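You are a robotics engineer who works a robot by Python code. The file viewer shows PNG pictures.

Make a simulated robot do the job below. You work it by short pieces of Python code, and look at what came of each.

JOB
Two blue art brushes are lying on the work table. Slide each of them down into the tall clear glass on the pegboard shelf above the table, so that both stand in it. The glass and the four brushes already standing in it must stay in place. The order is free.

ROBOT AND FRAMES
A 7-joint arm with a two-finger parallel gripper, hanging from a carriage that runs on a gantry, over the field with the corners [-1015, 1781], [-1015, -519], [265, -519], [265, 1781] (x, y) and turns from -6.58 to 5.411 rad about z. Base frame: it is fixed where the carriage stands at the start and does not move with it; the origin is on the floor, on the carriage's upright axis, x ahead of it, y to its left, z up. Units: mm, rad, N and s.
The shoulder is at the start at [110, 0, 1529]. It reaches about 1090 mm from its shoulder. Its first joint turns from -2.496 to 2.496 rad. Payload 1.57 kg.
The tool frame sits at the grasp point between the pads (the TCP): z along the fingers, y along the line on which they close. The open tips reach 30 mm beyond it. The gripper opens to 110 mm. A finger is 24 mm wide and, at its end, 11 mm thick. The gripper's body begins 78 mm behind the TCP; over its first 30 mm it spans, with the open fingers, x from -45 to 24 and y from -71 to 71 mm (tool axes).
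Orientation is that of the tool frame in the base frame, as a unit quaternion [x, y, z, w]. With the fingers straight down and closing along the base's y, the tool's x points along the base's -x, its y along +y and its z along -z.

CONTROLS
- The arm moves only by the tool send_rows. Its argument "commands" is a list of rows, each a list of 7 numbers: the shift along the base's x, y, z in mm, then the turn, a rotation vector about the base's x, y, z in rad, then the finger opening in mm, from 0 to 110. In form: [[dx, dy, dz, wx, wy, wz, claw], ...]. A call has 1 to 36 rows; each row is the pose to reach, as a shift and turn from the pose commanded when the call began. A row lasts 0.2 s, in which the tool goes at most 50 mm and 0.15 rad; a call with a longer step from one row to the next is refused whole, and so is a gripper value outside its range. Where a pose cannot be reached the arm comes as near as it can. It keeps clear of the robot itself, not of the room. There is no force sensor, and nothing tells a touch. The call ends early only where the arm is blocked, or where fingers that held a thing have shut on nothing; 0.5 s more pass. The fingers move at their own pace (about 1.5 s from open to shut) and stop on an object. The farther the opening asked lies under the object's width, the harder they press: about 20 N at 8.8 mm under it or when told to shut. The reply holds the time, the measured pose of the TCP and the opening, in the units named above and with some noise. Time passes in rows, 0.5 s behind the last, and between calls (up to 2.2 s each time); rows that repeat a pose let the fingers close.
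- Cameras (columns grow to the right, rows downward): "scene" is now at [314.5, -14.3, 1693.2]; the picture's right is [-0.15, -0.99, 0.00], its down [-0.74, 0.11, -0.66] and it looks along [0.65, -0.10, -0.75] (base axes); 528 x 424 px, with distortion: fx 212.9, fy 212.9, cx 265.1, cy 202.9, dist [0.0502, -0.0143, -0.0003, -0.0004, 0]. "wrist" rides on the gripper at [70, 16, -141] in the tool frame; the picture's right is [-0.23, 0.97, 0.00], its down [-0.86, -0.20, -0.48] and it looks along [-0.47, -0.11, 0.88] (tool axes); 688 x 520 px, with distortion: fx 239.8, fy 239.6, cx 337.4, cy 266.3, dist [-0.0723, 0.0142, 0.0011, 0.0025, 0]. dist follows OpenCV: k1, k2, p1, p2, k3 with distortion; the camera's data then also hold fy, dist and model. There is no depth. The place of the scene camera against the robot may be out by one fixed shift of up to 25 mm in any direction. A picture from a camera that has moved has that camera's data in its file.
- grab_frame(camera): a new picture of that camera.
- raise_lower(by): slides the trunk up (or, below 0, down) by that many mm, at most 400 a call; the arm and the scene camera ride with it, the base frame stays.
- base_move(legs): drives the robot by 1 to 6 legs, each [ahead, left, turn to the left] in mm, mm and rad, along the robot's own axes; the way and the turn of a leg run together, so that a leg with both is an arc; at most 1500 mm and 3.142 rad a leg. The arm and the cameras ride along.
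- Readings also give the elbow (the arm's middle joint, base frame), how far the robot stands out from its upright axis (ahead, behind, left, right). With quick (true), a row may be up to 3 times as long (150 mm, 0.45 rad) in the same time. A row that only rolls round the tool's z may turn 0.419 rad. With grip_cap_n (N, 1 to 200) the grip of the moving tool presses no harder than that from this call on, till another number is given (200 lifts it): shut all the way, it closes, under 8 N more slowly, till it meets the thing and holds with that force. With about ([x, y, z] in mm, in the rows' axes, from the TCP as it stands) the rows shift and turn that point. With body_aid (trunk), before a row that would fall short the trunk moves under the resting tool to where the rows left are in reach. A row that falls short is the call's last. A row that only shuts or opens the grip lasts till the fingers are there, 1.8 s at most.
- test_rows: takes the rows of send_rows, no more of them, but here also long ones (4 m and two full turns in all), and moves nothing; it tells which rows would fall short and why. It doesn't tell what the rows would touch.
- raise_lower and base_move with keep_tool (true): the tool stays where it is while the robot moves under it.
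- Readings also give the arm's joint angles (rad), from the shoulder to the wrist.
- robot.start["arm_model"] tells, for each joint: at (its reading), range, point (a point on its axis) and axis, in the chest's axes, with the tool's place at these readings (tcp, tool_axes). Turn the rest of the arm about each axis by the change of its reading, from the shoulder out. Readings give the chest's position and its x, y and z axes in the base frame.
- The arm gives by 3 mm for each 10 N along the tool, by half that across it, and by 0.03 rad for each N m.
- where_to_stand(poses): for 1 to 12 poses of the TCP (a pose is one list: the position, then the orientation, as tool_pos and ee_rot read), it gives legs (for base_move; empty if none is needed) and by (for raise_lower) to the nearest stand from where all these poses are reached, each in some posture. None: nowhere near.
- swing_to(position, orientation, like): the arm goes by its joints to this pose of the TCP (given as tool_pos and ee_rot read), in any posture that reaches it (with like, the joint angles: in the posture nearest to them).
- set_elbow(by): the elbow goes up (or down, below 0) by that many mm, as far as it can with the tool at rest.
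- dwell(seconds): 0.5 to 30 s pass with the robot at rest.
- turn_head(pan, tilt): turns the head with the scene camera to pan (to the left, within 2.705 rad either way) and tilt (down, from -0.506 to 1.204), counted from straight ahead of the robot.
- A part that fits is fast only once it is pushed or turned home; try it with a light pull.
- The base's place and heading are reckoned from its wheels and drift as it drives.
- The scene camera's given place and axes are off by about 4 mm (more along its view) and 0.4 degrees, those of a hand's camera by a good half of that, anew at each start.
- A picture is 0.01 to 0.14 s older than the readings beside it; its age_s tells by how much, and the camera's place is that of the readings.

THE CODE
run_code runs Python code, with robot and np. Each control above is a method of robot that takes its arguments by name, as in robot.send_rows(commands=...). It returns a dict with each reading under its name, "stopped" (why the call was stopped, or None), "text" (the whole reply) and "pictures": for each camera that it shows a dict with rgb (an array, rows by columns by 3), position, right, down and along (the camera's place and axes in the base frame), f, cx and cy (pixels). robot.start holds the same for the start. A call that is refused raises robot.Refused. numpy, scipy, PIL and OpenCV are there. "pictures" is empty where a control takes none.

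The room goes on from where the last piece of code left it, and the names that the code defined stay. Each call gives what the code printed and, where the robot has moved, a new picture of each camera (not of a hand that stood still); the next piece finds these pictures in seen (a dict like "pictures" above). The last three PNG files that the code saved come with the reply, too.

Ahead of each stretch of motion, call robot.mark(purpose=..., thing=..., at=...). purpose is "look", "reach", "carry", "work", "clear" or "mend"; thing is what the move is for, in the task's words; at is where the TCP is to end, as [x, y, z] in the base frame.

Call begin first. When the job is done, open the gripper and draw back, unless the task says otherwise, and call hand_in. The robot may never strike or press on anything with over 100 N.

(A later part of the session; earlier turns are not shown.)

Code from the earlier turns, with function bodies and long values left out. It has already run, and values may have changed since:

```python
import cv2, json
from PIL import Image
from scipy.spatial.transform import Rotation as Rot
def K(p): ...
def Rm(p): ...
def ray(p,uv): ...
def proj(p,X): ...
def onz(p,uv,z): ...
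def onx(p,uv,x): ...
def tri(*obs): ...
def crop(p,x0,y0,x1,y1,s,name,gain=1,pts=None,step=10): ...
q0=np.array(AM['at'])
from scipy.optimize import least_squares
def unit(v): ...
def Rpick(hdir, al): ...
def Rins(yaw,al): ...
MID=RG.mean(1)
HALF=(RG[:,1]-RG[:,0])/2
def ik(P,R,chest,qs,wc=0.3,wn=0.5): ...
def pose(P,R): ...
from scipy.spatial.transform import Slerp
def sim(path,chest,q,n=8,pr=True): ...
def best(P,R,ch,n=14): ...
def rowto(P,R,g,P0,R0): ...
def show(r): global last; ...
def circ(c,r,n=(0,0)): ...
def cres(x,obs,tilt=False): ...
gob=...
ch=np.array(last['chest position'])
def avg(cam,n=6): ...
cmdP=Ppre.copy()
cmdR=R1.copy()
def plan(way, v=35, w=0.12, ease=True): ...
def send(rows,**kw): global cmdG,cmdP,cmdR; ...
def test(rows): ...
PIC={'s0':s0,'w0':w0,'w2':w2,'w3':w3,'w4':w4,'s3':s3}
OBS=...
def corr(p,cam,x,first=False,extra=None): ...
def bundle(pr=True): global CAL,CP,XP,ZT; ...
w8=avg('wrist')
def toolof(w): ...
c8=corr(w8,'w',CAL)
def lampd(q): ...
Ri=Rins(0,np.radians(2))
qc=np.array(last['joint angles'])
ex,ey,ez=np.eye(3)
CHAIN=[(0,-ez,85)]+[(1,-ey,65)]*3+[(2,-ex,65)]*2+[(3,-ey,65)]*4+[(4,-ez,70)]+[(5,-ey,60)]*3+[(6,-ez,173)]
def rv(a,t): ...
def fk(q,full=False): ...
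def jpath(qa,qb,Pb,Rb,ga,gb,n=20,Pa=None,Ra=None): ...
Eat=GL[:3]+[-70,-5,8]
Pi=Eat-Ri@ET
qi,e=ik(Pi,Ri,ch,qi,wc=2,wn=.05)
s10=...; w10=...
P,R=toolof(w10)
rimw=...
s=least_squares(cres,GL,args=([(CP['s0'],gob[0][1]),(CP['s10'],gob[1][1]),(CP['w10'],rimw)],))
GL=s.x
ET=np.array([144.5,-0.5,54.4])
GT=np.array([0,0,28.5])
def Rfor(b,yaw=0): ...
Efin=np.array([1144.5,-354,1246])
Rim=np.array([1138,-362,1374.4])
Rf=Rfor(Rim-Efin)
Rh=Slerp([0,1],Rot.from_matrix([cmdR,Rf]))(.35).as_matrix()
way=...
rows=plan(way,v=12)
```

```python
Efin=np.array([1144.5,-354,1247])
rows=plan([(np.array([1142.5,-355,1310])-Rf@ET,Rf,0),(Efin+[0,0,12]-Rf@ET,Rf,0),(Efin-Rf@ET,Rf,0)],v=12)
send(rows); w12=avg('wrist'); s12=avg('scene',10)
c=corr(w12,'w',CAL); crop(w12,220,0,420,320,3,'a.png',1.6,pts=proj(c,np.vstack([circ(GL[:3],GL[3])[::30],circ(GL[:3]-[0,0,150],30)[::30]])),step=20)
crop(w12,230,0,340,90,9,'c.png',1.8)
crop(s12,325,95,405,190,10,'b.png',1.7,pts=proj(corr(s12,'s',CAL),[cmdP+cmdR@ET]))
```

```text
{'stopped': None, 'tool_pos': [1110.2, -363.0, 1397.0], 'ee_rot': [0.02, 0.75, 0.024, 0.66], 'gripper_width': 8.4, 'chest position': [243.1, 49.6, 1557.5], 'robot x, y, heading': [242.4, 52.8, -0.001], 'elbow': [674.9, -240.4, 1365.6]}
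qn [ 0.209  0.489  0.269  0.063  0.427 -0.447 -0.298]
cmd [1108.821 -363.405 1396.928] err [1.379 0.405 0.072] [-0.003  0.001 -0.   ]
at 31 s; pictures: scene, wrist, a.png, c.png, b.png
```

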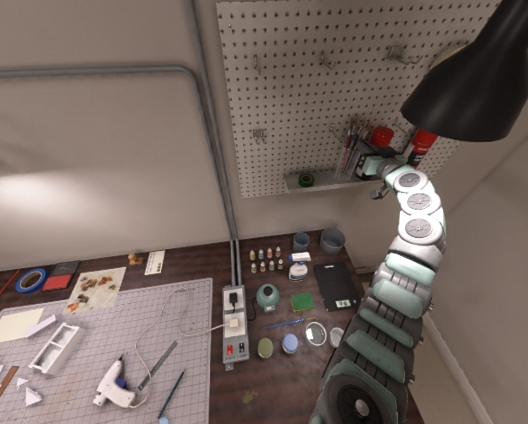

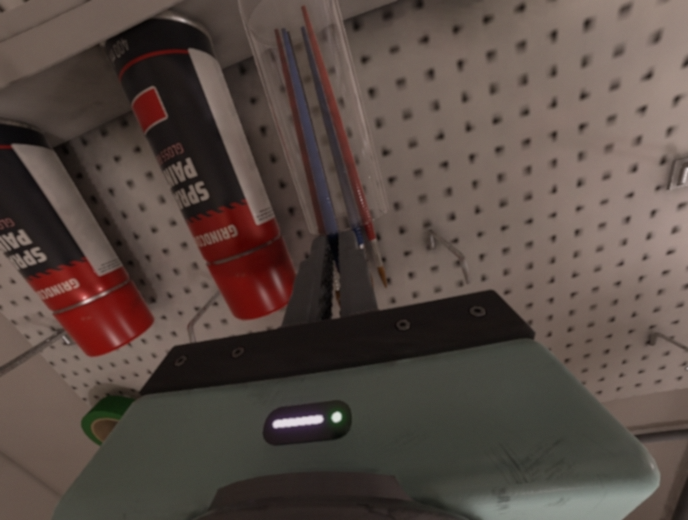

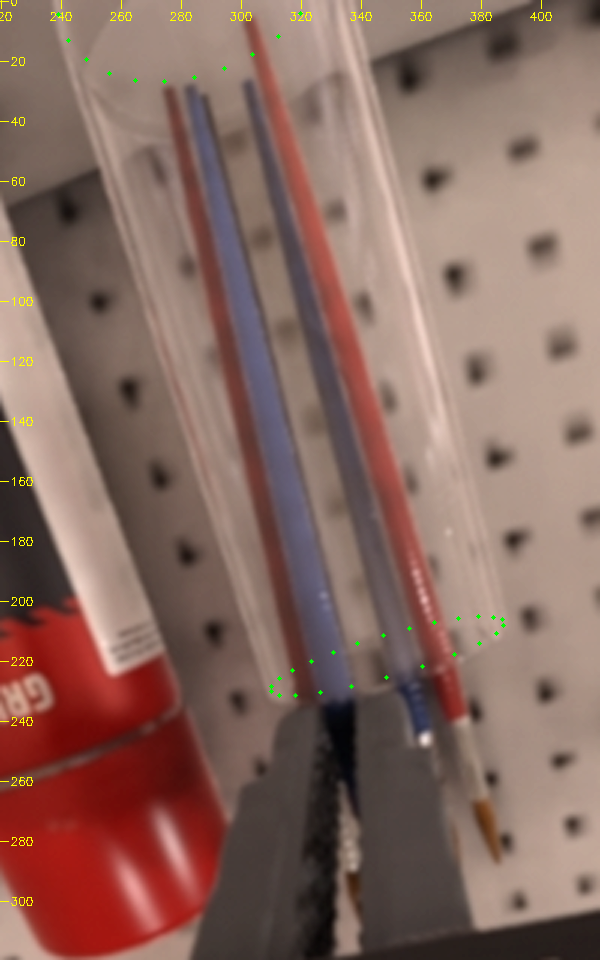

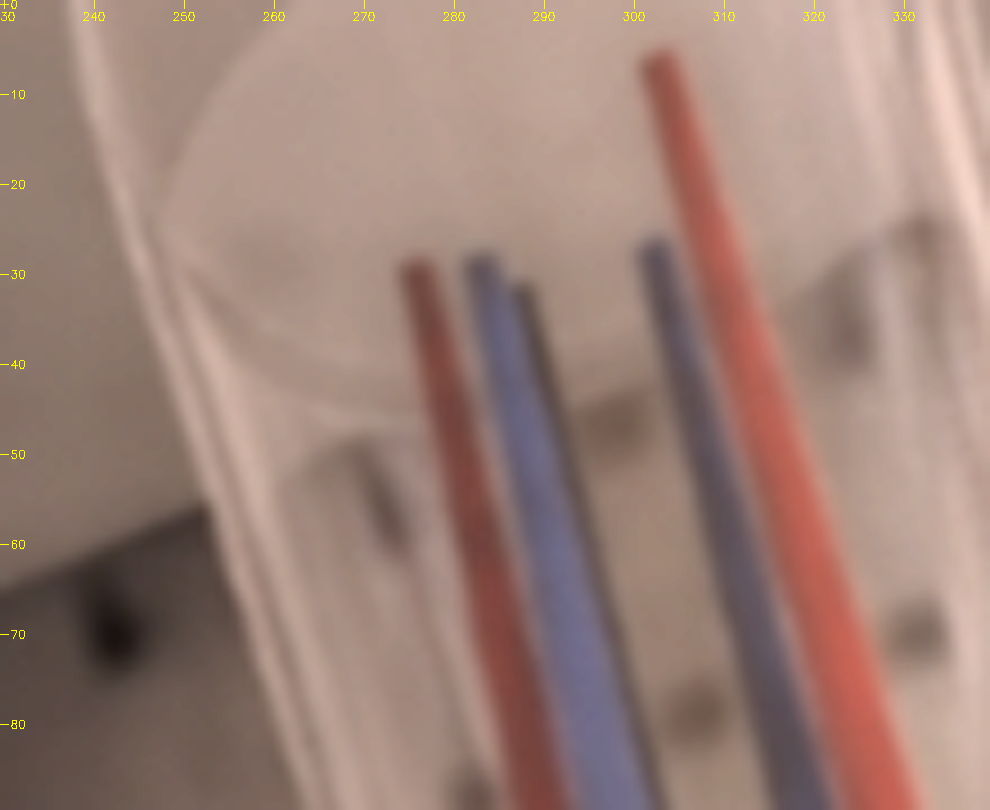

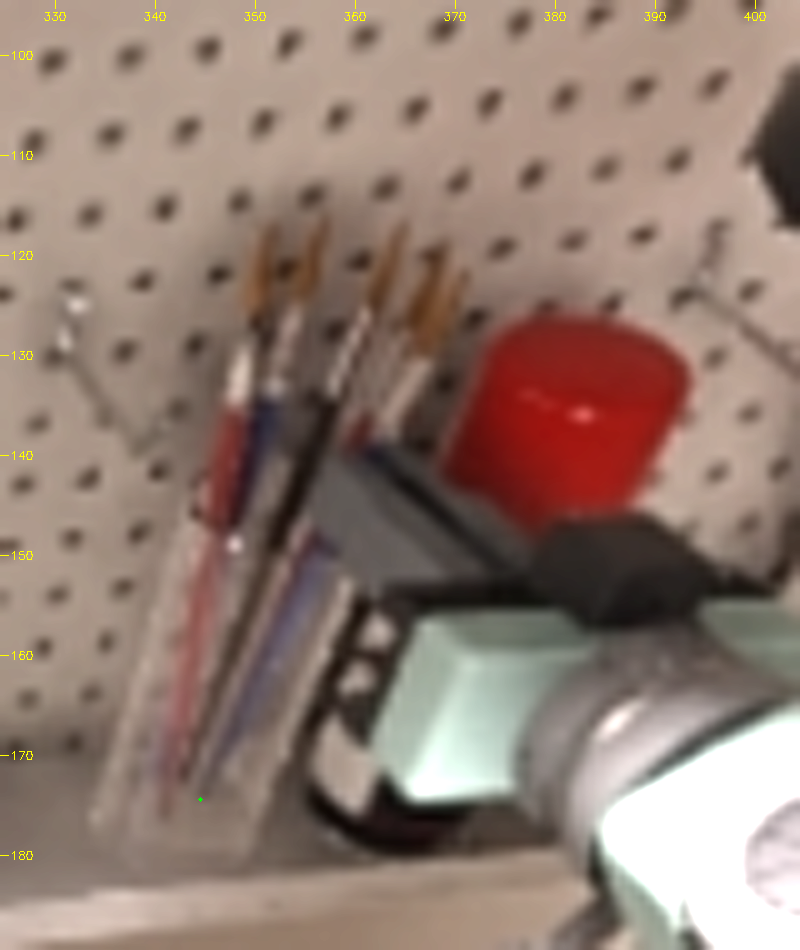

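```python
c12=corr(w12,'w',CAL)
for a,b in(((302.5,5.5),(340.6,175.8)),((287.3,31),(342.5,173)),((275.8,28.5),(344,174.5))): print(tri((c12,a),(CP['s10'],b)))
print(onz(c12,(302.3,26),1240))
robot.mark(purpose='clear',thing='near blue art brush',at=list(map(float,cmdP+[-75,0,0])))
rows=[[0,0,0,0,0,0,19]]+[[-d,0,z,0,0,0,19] for d,z in((5,1),(18,2),(40,2),(63,1),(75,0))]
send(rows); w13=avg('wrist'); s13=avg('scene',10)
c=corr(w13,'w',CAL); crop(w13,230,30,430,330,3,'a.png',1.6,pts=proj(c,np.vstack([circ(GL[:3],GL[3])[::30],[XP[k] for k in('f1','f2','f4','g1','g2','g4')]])),step=20)
crop(s13,325,95,405,190,10,'b.png',1.7)
```

```text
(array([1146.77 , -340.802, 1238.463]), [0.9, 0.9])
(array([1161.638, -354.628, 1239.558]), [0.0, 0.0])
(array([1156.545, -360.474, 1236.963]), [1.5, 1.5])
[1161.752 -343.897 1240.   ]
{'stopped': None, 'tool_pos': [1033.7, -363.6, 1396.0], 'ee_rot': [0.02, 0.751, 0.024, 0.66], 'gripper_width': 19.1, 'chest position': [243.1, 49.7, 1557.5], 'robot x, y, heading': [242.4, 52.8, -0.001], 'elbow': [609.4, -251.8, 1329.2]}
qn [ 0.232  0.354  0.366  0.275  0.447 -0.498 -0.23 ]
cmd [1033.821 -363.405 1396.928] err [-0.121 -0.195 -0.928] [-0.003  0.002 -0.   ]
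at 33 s; pictures: scene, wrist, a.png, b.png
```

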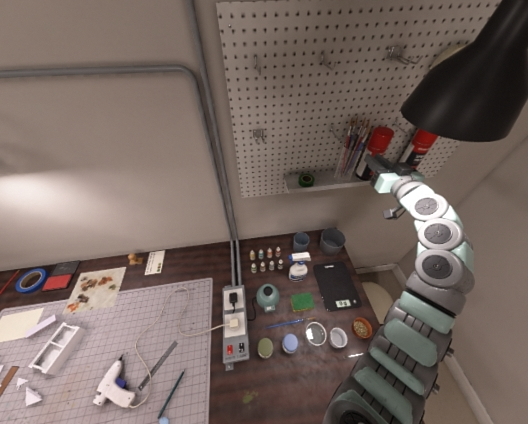

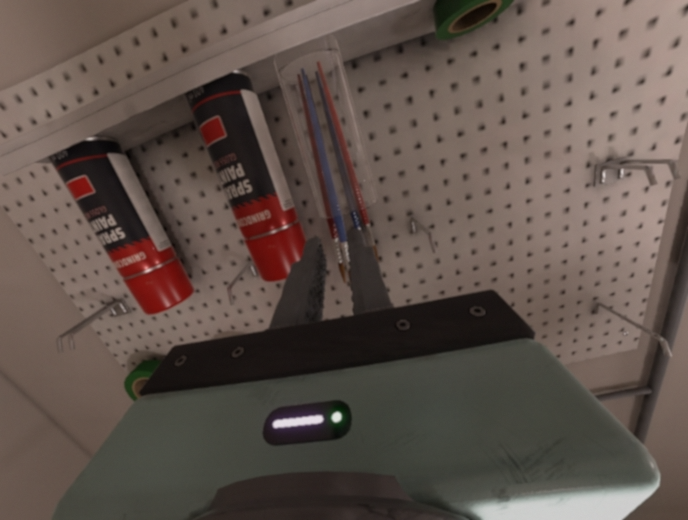

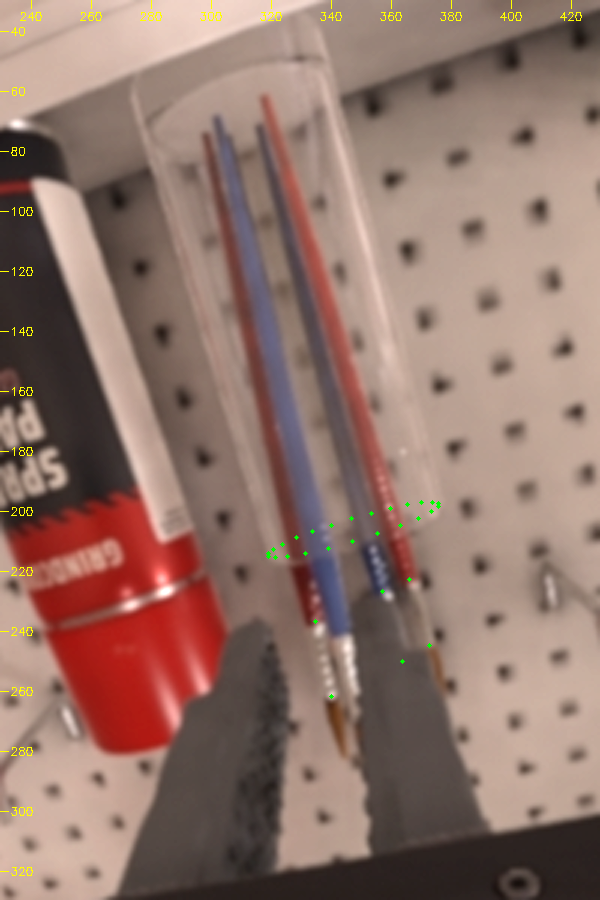

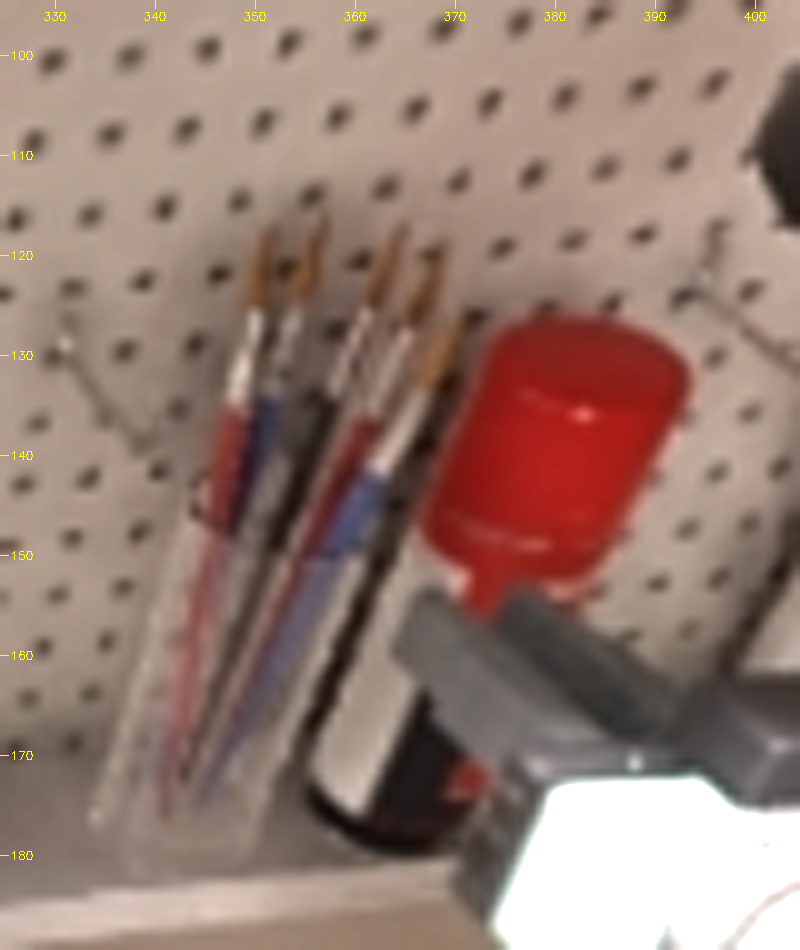

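```python
c13=corr(w13,'w',CAL)
print('b1 in glass',tri((c13,(343.3,241.3)),(CP['s10'],(361.8,141.8))),tri((c13,(302,68)),(CP['s10'],(344,175.5))))
job=[(CP['w3'],[(610,87),(630,93),(641,120),(631,155),(600,180),(580,183),(558,172),(550,147),(560,116),(584,94)]),(CP['w2'],[(536,124),(550,129),(553,142),(545,162),(523,175.5),(509,170),(505.5,157),(515,135)]),(CP['s3'],[(314,321.3),(326,335.5),(317,345.3),(305,332)])]
s=least_squares(cres,[705,-172,840,37],args=(job,)); JAR=s.x; print('jar',JAR,s.fun.max())
print('sponge',onz(CP['w3'],(587,41),764),onz(CP['w3'],(609,86),764),tri((CP['w3'],(614,24)),(CP['s3'],(293,310.3))))
print([XP[k] for k in('b2end','b2fer','b2tip')])
crop(s13,245,285,355,365,9,'a.png',1.3,pts=proj(CP['s3'],[XP[k] for k in('b2end','b2fer','b2tip')]))
# finger outline in the tool frame
P,R=toolof(w8)
for uv in((353,232),(357.5,247),(363.5,249),(378,309),(312,241),(299,261),(283,320)):
    o,d=ray(c8,uv); o=R.T@(o-P); d=R.T@d; print(o+d*(12-o[0])/d[0])
```

```text
b1 in glass (array([1125.701, -360.522, 1403.556]), [1.3, 1.3]) (array([1144.919, -353.889, 1241.369]), [0.4, 0.4])
jar [ 704.265 -170.226  846.06    38.346] 1.2988357109020696
sponge [ 807.256 -115.448  764.   ] [ 807.825 -170.765  764.   ] (array([ 806.903, -113.813,  788.798]), [1.5, 1.5])
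[array([764.025,  20.845, 766.639]), array([ 770.603, -143.012,  767.627]), array([ 771.98 , -203.796,  769.013])]
[12.    15.9   22.799]
[12.    17.073 -4.091]
[12.    20.335 -8.673]
[ 12.     20.473 -64.867]
[ 12.    -14.342  22.736]
[ 12.    -19.935  -6.462]
[ 12.    -19.13  -61.042]
at 33 s; pictures: a.png
```

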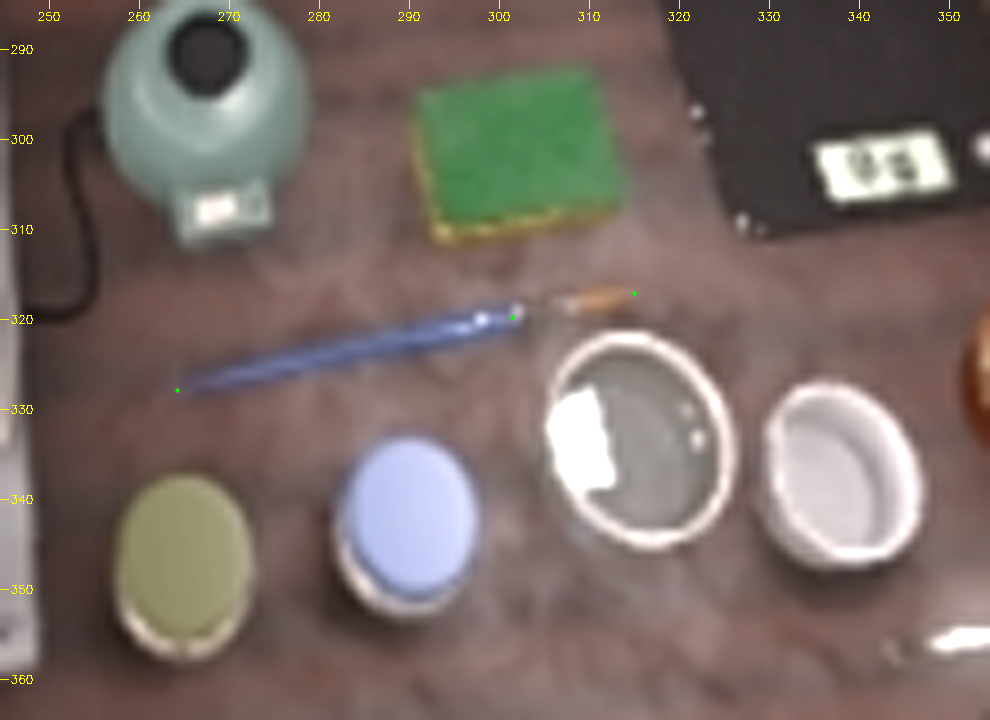

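```python
e2=XP['b2end']; h2=unit((e2-XP['b2tip'])*[1,1,0]); R2=Rpick(h2,np.radians(9)); g2=e2-h2*141; g2[2]=763.5
Pg2=g2-R2[:,2]*30; Ph=Pg2+[0,15,95]; print(Pg2)
qc=np.array(last['joint angles']); qh,e=ik(Ph,R2,ch,MID+HALF*np.array([0.1,-0.1,0.45,0.5,0.3,-0.75,0.45]),wc=2,wn=.3); print(e,(qh-MID)/HALF)
way=jpath(qc,qh,Ph,R2,19,26)
way=[(P+np.array([-25,0,45])*np.sin(np.pi*((i+1)/20)**1.6),R,26) for i,(P,R,g) in enumerate(way)]
for P,R,g in way[::2]: print(P,P+R@[0,0,30],P+R@[90,17,-140])
rows=plan(way,v=42,w=.12); test(rows+[rowto(Pg2,R2,26,cmdP,cmdR)])
print('spray top',tri((CP['s0'],(281,198.5)),(CP['s3'],(300.5,257))),'green top',tri((CP['s0'],(250,231.5)),(CP['s3'],(267.5,290.5))))
```

```text
[ 769.181 -124.756  793.131]
0.01029685086064997 [-0.011 -0.048  0.639  0.32   0.323 -0.82   0.461]
[1036.855 -344.525 1364.648] [1066.283 -343.326 1358.943] [ 881.908 -319.014 1306.945]
[1034.857 -306.403 1304.169] [1063.157 -303.459 1294.662] [ 873.298 -274.214 1274.985]
[1022.969 -268.792 1248.216] [1049.526 -264.238 1235.025] [ 859.8   -231.94  1250.838]
[1002.075 -232.891 1196.385] [1026.295 -226.954 1179.708] [ 843.644 -192.954 1232.353]
[ 973.5   -199.868 1147.933] [ 994.841 -192.858 1128.048] [ 826.93  -157.714 1216.703]
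[ 939.107 -170.801 1101.587] [ 957.096 -163.108 1078.844] [ 811.583 -126.476 1200.388]
[ 901.161 -146.639 1055.713] [ 915.415 -138.715 1030.533] [ 799.177  -99.416 1179.641]
[ 862.009 -128.15  1008.828] [ 872.254 -120.494  981.69 ] [ 790.682  -76.762 1151.168]
[ 823.594 -115.886  960.379] [ 829.676 -109.023  931.815] [ 786.141  -58.876 1113.14 ]
[ 786.915 -110.152  911.606] [ 788.811 -104.609  882.184] [ 784.375  -46.297 1066.219]
22 every row is in reach
spray top (array([ 960.4  , -165.845,  968.364]), [1.5, 1.5]) green top (array([887.511, -11.056, 840.259]), [0.8, 0.8])
at 33 s; pictures: scene, wrist
```

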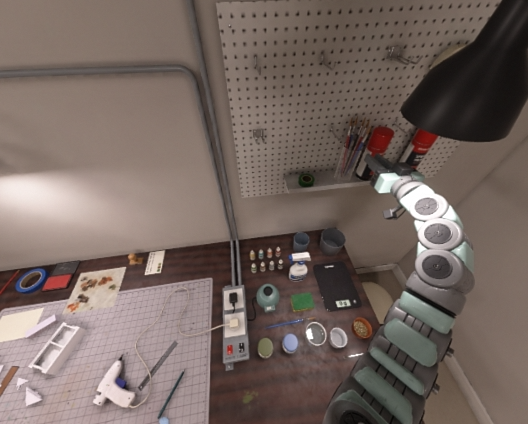

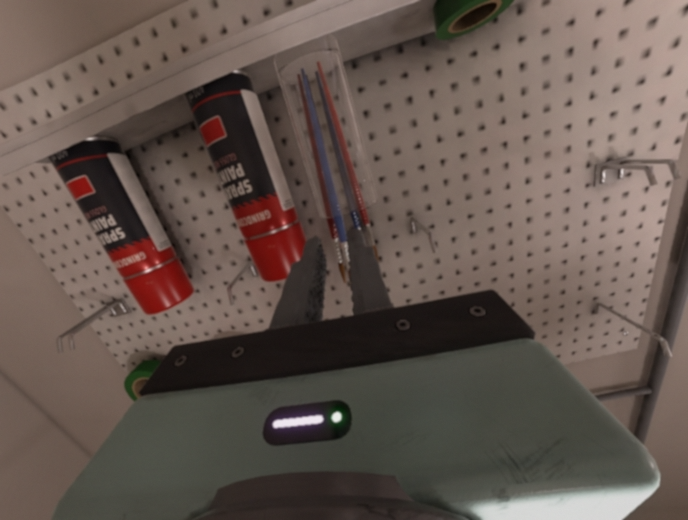

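```python
robot.mark(purpose='reach',thing='far blue art brush',at=list(map(float,Pg2)))
send(rows); w14=avg('wrist'); s14=avg('scene')
c14=corr(w14,'w',CAL); print(proj(c14,[XP[k] for k in('b2end','b2fer','b2tip')]))
crop(w14,170,10,490,340,3,'a.png',1.2,pts=proj(c14,np.vstack([[XP[k] for k in('b2end','b2fer','b2tip')],circ(JAR[:3],JAR[3])[::40]])),step=20)
```

```text
{'stopped': None, 'tool_pos': [767.4, -108.9, 888.2], 'ee_rot': [0.692, 0.717, 0.055, -0.056], 'gripper_width': 26.3, 'chest position': [242.3, 49.4, 1559.6], 'robot x, y, heading': [242.4, 52.8, -0.001], 'elbow': [553.2, -119.5, 1189.4]}
qn [ 0.015 -0.046  0.575  0.355  0.296 -0.839  0.459]
cmd [ 769.181 -109.756  888.131] err [-1.781  0.856  0.069] [ 0.    -0.001 -0.   ]
[[310.385 104.946]
 [346.071 258.192]
 [355.71  303.671]]
at 38 s; pictures: scene, wrist, a.png
```

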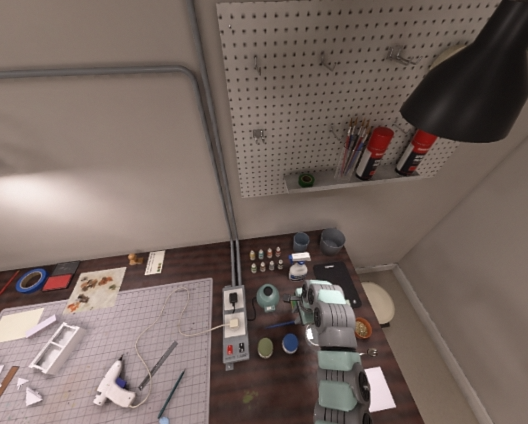

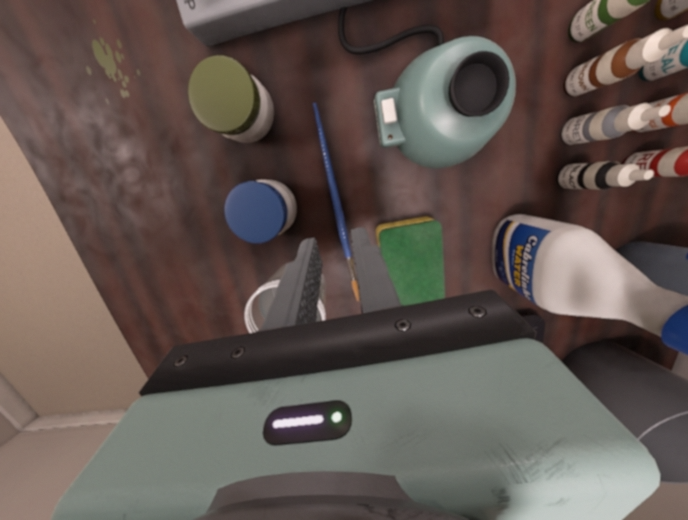

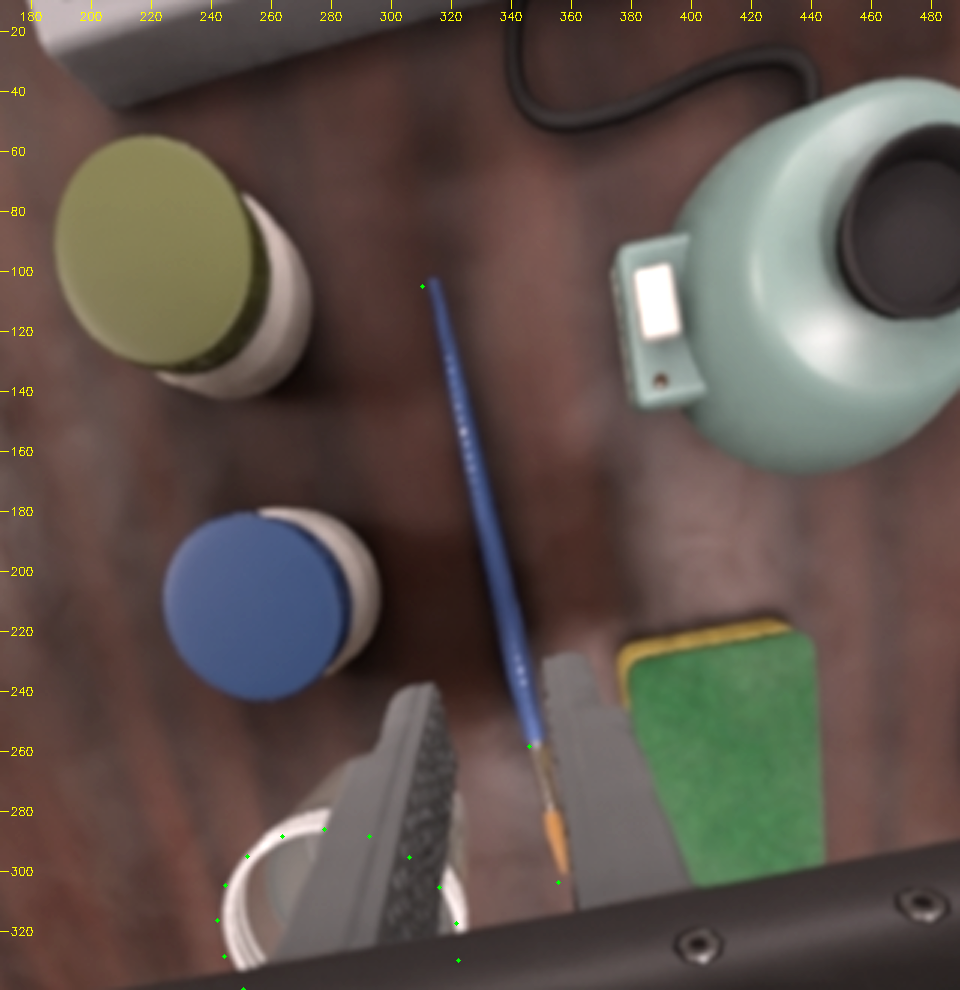

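```python
e2=onz(c14,(313.8,102),765.5); f2=onz(c14,(348.2,256.5),768); t2=onz(c14,(358,301),768)
h2=unit((e2-t2)*[1,1,0]); R2=Rpick(h2,np.radians(9)); g2=e2-h2*142; g2[2]=763.5; Pg2=g2-R2[:,2]*30
print(e2,f2,t2,Pg2,toolof(w14)[0]-cmdP)
send(plan([(Pg2+[1,9,50],R2,26),(Pg2+[0,4,22],R2,26)],v=14))
w15=avg('wrist'); s15=avg('scene'); c15=corr(w15,'w',CAL); print(proj(c15,[e2,f2]),toolof(w15)[0]-cmdP)
crop(w15,200,10,480,340,3,'a.png',1.4,pts=proj(c15,[e2,f2]),step=20)
```

```text
[767.837  23.057 765.5  ] [ 773.443 -141.286  768.   ] [ 775.37 -201.11  768.  ] [ 772.764 -123.553  793.131] [-0.261  1.113 -0.237]
{'stopped': None, 'tool_pos': [772.7, -118.8, 816.0], 'ee_rot': [0.692, 0.717, 0.056, -0.058], 'gripper_width': 26.3, 'chest position': [242.5, 49.4, 1559.6], 'robot x, y, heading': [242.4, 52.9, -0.001], 'elbow': [583.6, -103.1, 1170.4]}
qn [-0.024  0.024  0.511  0.101  0.263 -0.708  0.392]
cmd [ 772.764 -119.553  815.131] err [-0.064  0.753  0.869] [0.004 0.    0.002]
[[293.828  56.18 ]
 [343.779 271.566]] [-0.646  0.44  -0.517]
at 39 s; pictures: scene, wrist, a.png
```

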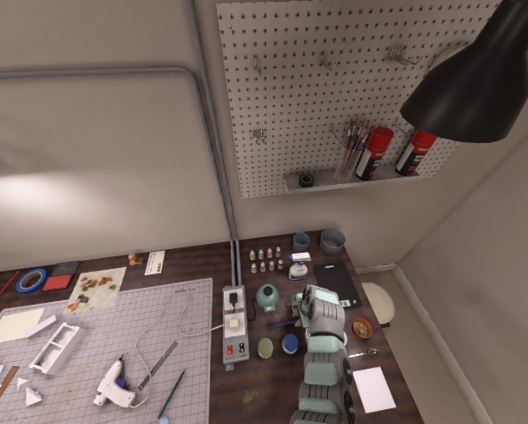

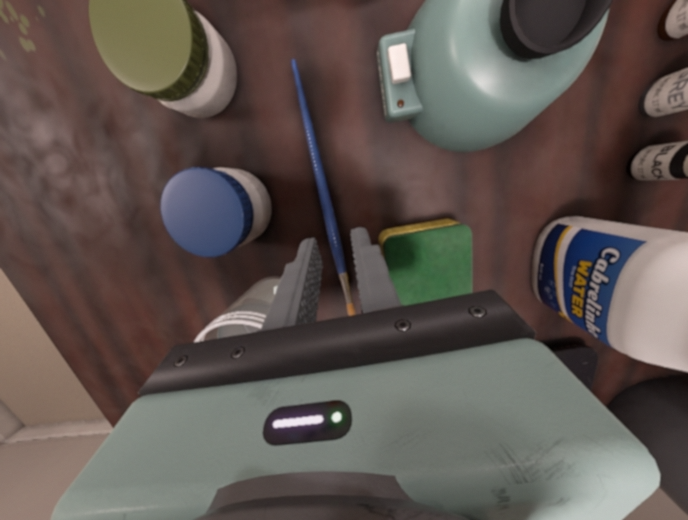

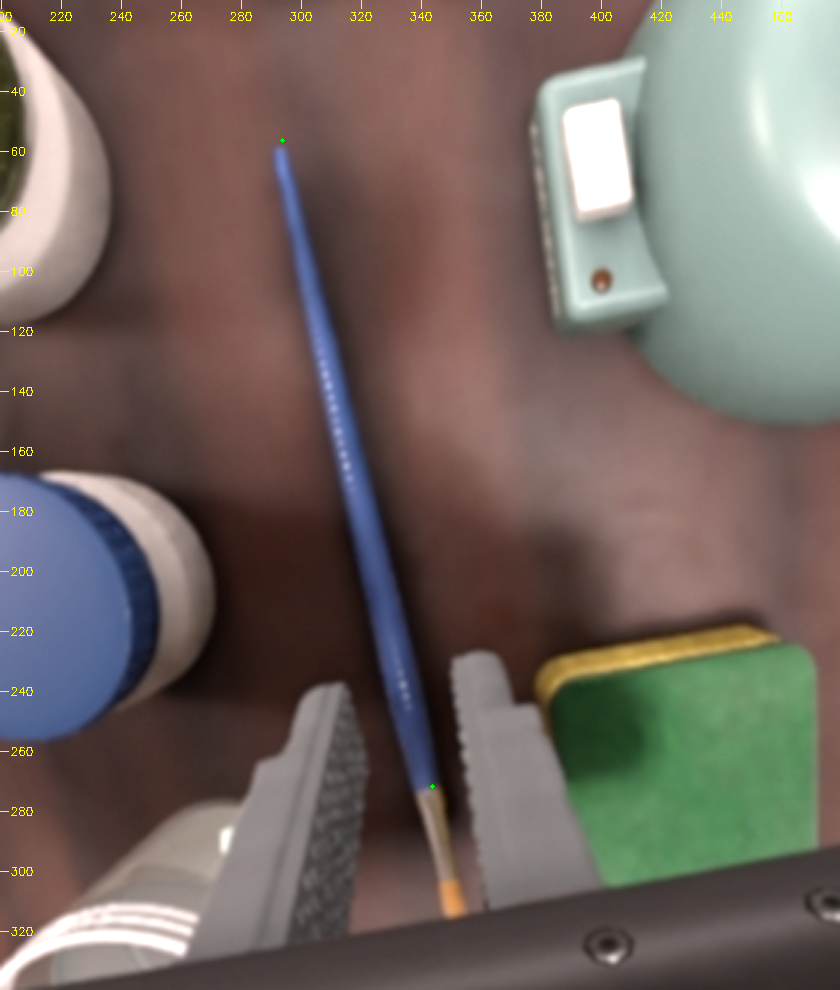

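```python
Pg2=Pg2+[-.7,-1,-.6]
send(plan([(Pg2,R2,26)],v=8))
w16=avg('wrist'); c16=corr(w16,'w',CAL); print(proj(c16,[e2,f2]),toolof(w16)[0]-cmdP)
a=np.hstack([w8['rgb'][10:320,265:365],w16['rgb'][10:320,265:365]]); Image.fromarray(cv2.resize(a,None,fx=3.2,fy=3.2,interpolation=cv2.INTER_CUBIC)).save('a.png')
crop(w16,280,200,400,320,7,'b.png',1.6); crop(w16,265,15,305,55,12,'c.png',1.6)
```

```text
{'stopped': None, 'tool_pos': [772.5, -123.9, 792.7], 'ee_rot': [0.692, 0.718, 0.055, -0.058], 'gripper_width': 26.3, 'chest position': [242.4, 49.3, 1559.6], 'robot x, y, heading': [242.4, 52.8, -0.001], 'elbow': [593.6, -94.8, 1162.5]}
qn [-0.03   0.063  0.485  0.001  0.251 -0.657  0.363]
cmd [ 772.064 -124.553  792.531] err [0.436 0.653 0.169] [0.003 0.001 0.003]
[[283.905  30.063]
 [341.709 276.466]] [ 0.621  1.011 -0.097]
at 40 s; pictures: scene, wrist, a.png, b.png, c.png
```

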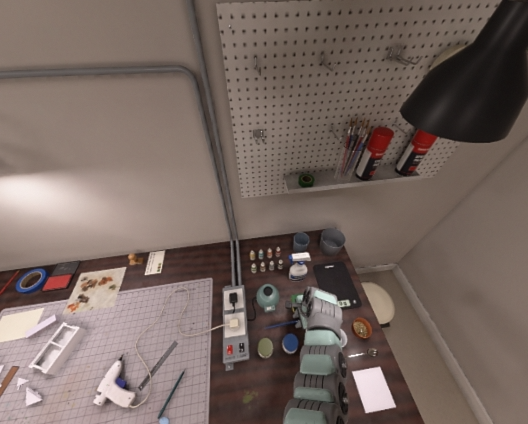

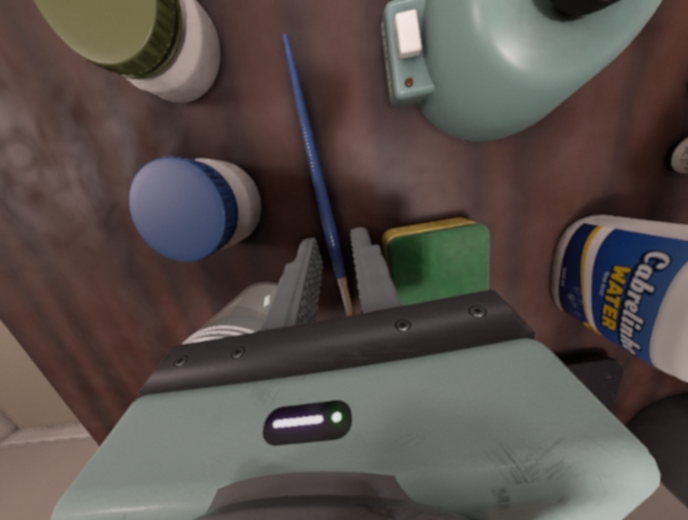

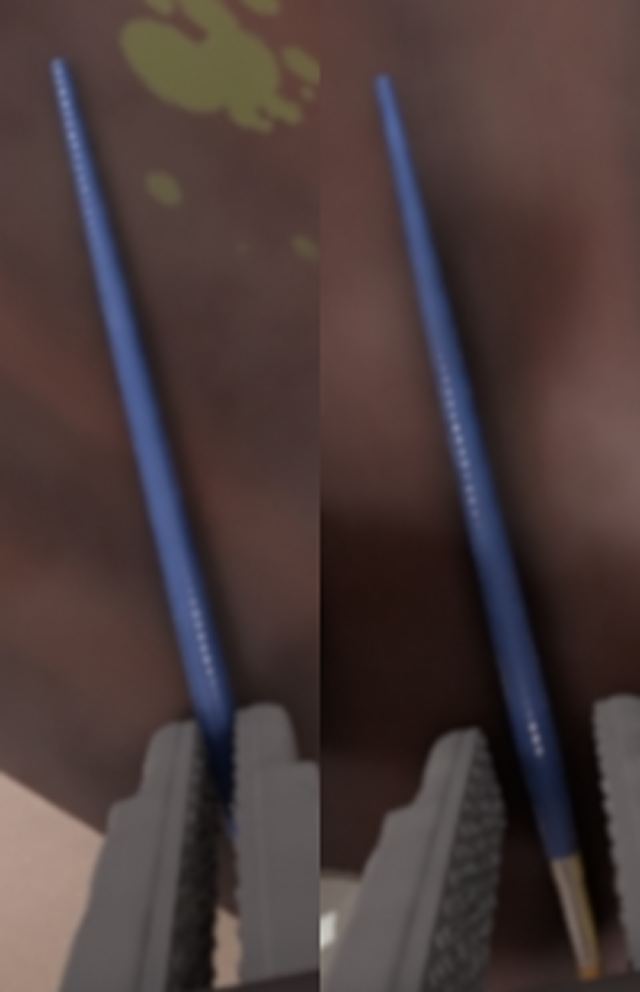

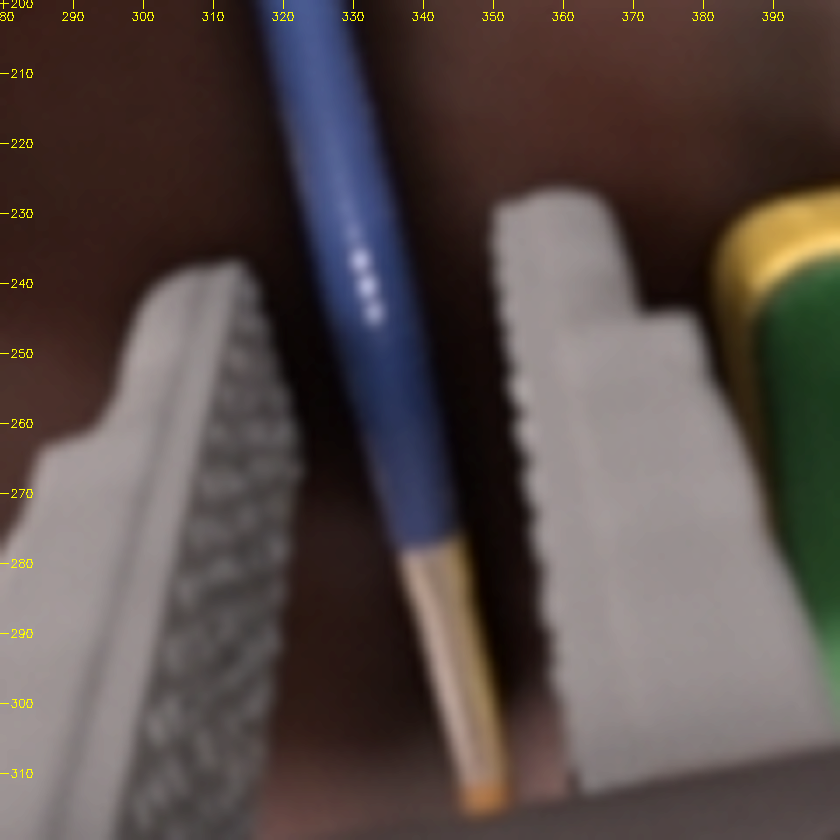

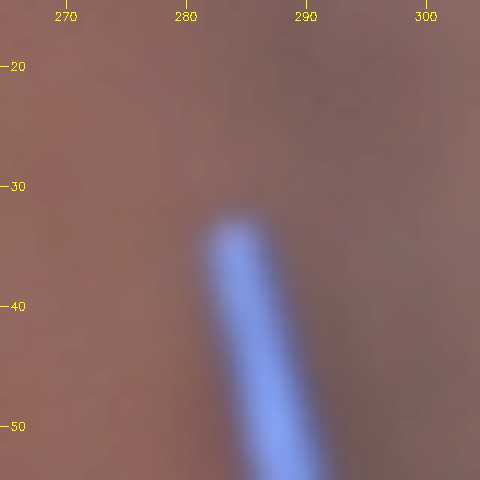

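```python
c8=corr(w8,'w',CAL)
L1=np.linalg.norm(onz(c8,(282.8,28),765.5)-onz(c8,(339.5,271.7),768)); L2=np.linalg.norm(onz(c16,(283.8,32.3),765.5)-onz(c16,(341.3,277.5),768))
dz=float(np.clip((L2/L1-1)*178,-2,0)); print(L1,L2,dz)
rows=([[0,0,dz,0,0,0,23]] if dz<-.5 else [])+[[0,0,dz if dz<-.5 else 0,0,0,0,0]]
send(rows,grip_cap_n=15)
w17=avg('wrist'); crop(w17,280,200,400,320,7,'a.png',1.6)
```

```text
163.690391628578 164.13079251637203 0.0
{'stopped': None, 'tool_pos': [772.4, -123.9, 792.6], 'ee_rot': [0.692, 0.718, 0.055, -0.056], 'gripper_width': 8.2, 'chest position': [242.4, 49.3, 1559.6], 'robot x, y, heading': [242.4, 52.8, -0.001], 'elbow': [593.6, -94.8, 1162.5]}
qn [-0.03   0.063  0.485  0.001  0.251 -0.657  0.363]
cmd [ 772.064 -124.553  792.531] err [0.336 0.653 0.069] [ 0.    -0.001  0.003]
at 42 s; pictures: scene, wrist, a.png
```

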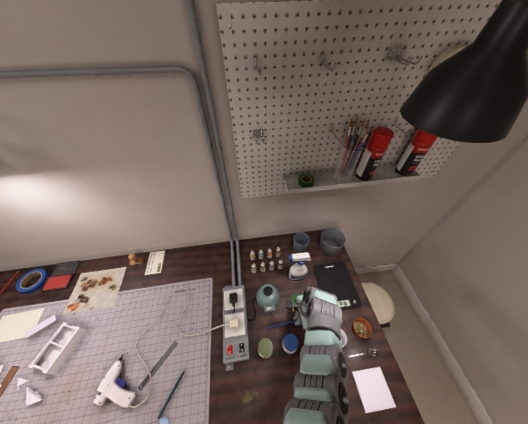

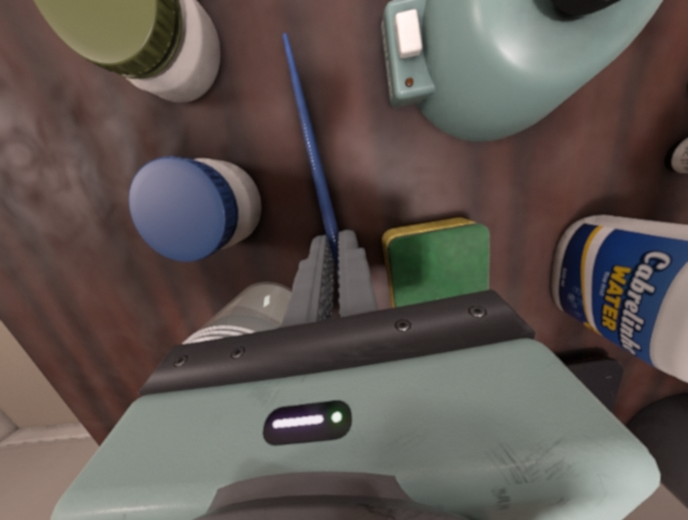

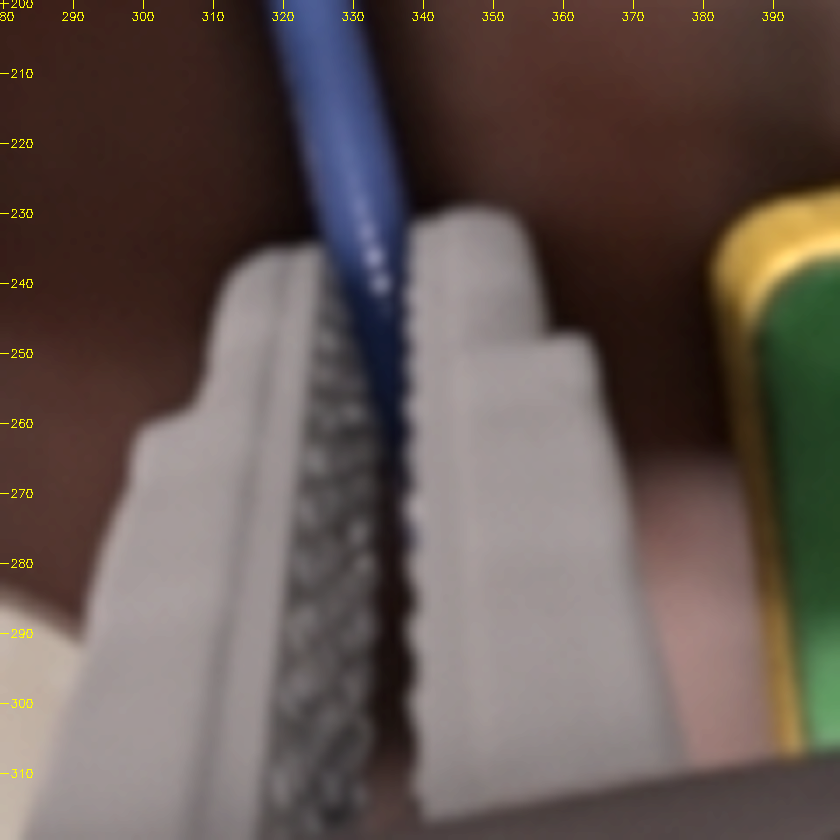

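```python
c17=corr(w17,'w',CAL); P,R=toolof(w17); ET=R.T@(onz(c17,(283.8,32.3),765)-P); print(ET)
ET=ET+[1,0,.5]; ET[1]=-.5
yaw=np.radians(-20); hd=np.array([np.cos(yaw),np.sin(yaw),0])
Ri=Rins(yaw,np.radians(2)); Ein=np.array([1142,-335,1388.]); Pi=Ein-hd*52-Ri@ET
qc=np.array(last['joint angles']); Pu=cmdP+[0,10,95]
qu,e=ik(Pu,cmdR,ch,qc,wc=1,wn=1); qi,e2_=ik(Pi,Ri,ch,qi,wc=2,wn=.3); print(e,e2_,(qi-MID)/HALF,lampd(qi))
arc=jpath(qu,qi,Pi,Ri,0,0,Pa=Pu)
arc=[(P+np.array([-35,0,55])*np.sin(np.pi*(1-(i+1)/20)**1.6),R,0) for i,(P,R,g) in enumerate(arc)]
for P,R,g in arc[1::2]: print(P,P+R@ET,P+R@[-78,0,16])
up=plan([(cmdP+[0,0,20],cmdR,0),(Pu,cmdR,0)],v=20,ease=False)
up=[[0,0,6,0,0,0,0],[0,0,20,0,0,0,0],[0,3,40,0,0,0,0],[0,6,65,0,0,0,0]]
full=plan([(Pu,cmdR,0)]+arc,v=38,w=.11)
rows=up+[r for r in full if r[2]>80]
print(np.linalg.norm(np.diff(np.array(rows)[:,:3],axis=0),axis=1))
Efin=np.array([1141,-336,1251.]); Rim=np.array([1139.6,-332.3,1374.4]); Rf=Rfor(Rim-Efin,yaw)
test(rows+[rowto(Ein-Ri@ET,Ri,0,cmdP,cmdR),rowto(Efin-Rf@ET,Rf,0,cmdP,cmdR)]); print(Efin-Rf@ET,Efin-Rf@ET+Rf@GT)
```

```text
[139.685  -0.052  49.829]
0.009709679378115132 0.0034398239563105688 [ 0.141  0.346  0.412  0.548  0.163 -0.524  0.031] 102.73934791867532
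[ 812.115 -125.571  946.536] [794.943  18.497 910.824] [ 827.389 -200.13   923.135]
[ 853.773 -140.08  1006.976] [827.623  -1.179 958.517] [ 880.284 -213.603  991.758]
[ 897.098 -157.697 1066.241] [ 865.863  -26.768 1001.376] [ 932.506 -228.902 1062.224]
[ 940.42  -177.853 1124.255] [ 908.746  -58.028 1040.803] [ 981.781 -245.241 1133.642]
[ 981.012 -199.803 1182.512] [ 953.822  -94.501 1080.053] [1025.044 -261.657 1206.499]
[1015.83  -222.645 1243.001] [ 997.787 -135.451 1123.013] [1059.218 -277.073 1281.667]
[1042.094 -245.348 1307.396] [1037.055 -179.807 1173.215] [1081.815 -290.378 1359.689]
[1057.625 -266.788 1376.629] [1068.156 -226.137 1233.234] [1091.242 -300.503 1440.451]
[1060.902 -285.799 1450.89 ] [1087.902 -272.646 1304.522] [1086.81  -306.504 1523.279]
[1050.656 -301.221 1530.356] [1093.136 -317.215 1388.   ] [1068.24  -307.621 1607.75 ]
[14.    20.224 25.179 26.984 36.285 36.896 36.896 36.896 36.896 36.896 36.896 36.896 36.896 36.894 36.892 36.889 36.632 36.416 36.353 36.468 36.767
 36.862 36.867 36.862 18.448]
28 every row is in reach
[1112.869 -321.994 1397.076] [1139.386 -331.733 1393.296]
at 42 s; pictures: scene, wrist
```

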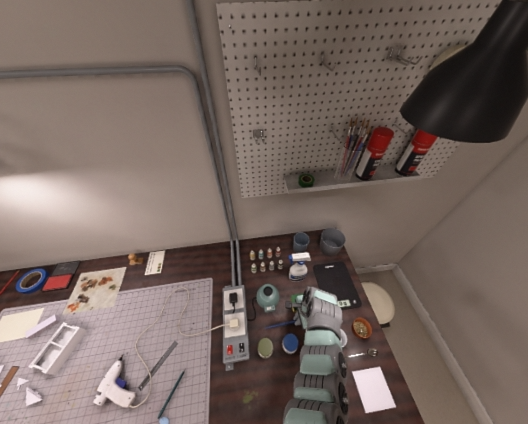

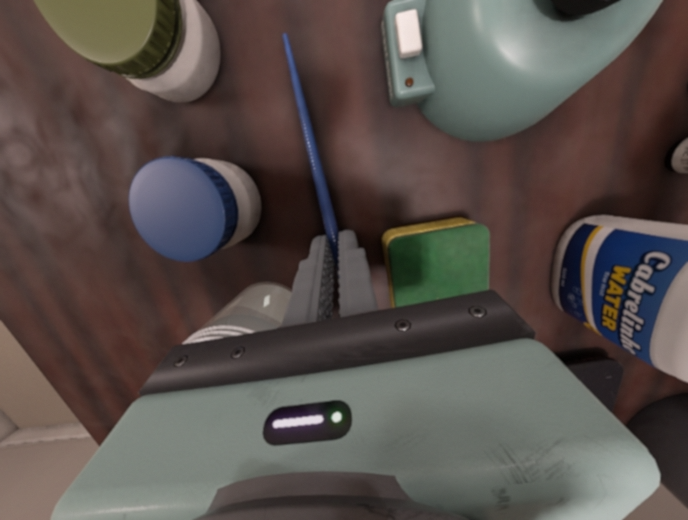

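```python
lip=tri((CP['s0'],(266,127.5)),(CP['s3'],(288,190))); print(lip)
arc=[(P+np.array([-25,0,0])*np.sin(np.pi*((i+1)/20)**2.2),R,0) for i,(P,R,g) in enumerate(arc)]
full=plan([(Pu,cmdR,0)]+arc,v=38,w=.11); rows=up+[r for r in full if r[2]>80]
robot.mark(purpose='carry',thing='far blue art brush',at=list(map(float,Efin-Rf@ET)))
if lip[0][0]>1075 and test(rows):
    send(rows); w18=avg('wrist'); s18=avg('scene',10)
    c=corr(w18,'w',CAL); crop(w18,200,0,400,260,4,'a.png',1.4,pts=proj(c,np.vstack([circ(GL[:3],GL[3])[::30],[XP[k] for k in('f1','f2','f4','g1','g2','g4')]])),step=20)
    crop(s18,320,80,440,200,8,'b.png',1.6,pts=proj(CP['s10'],[cmdP+cmdR@ET]))
    print(proj(c,[cmdP+cmdR@ET,[1142,-335,1374.4]]))
```

```text
(array([1087.576, -115.427, 1252.997]), [0.3, 0.3])
26 every row is in reach
{'stopped': None, 'tool_pos': [1053.2, -299.1, 1530.6], 'ee_rot': [0.126, 0.708, -0.121, 0.684], 'gripper_width': 8.2, 'chest position': [242.7, 49.4, 1557.0], 'robot x, y, heading': [242.4, 52.9, -0.001], 'elbow': [644.2, -183.0, 1390.6]}
qn [ 0.048  0.328  0.794  0.474  0.244 -0.458  0.068]
cmd [1050.656 -301.221 1530.356] err [2.544 2.121 0.244] [ 0.001 -0.001 -0.002]
[[279.612  32.468]
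 [289.455  40.935]]
at 48 s; pictures: scene, wrist, a.png, b.png
```

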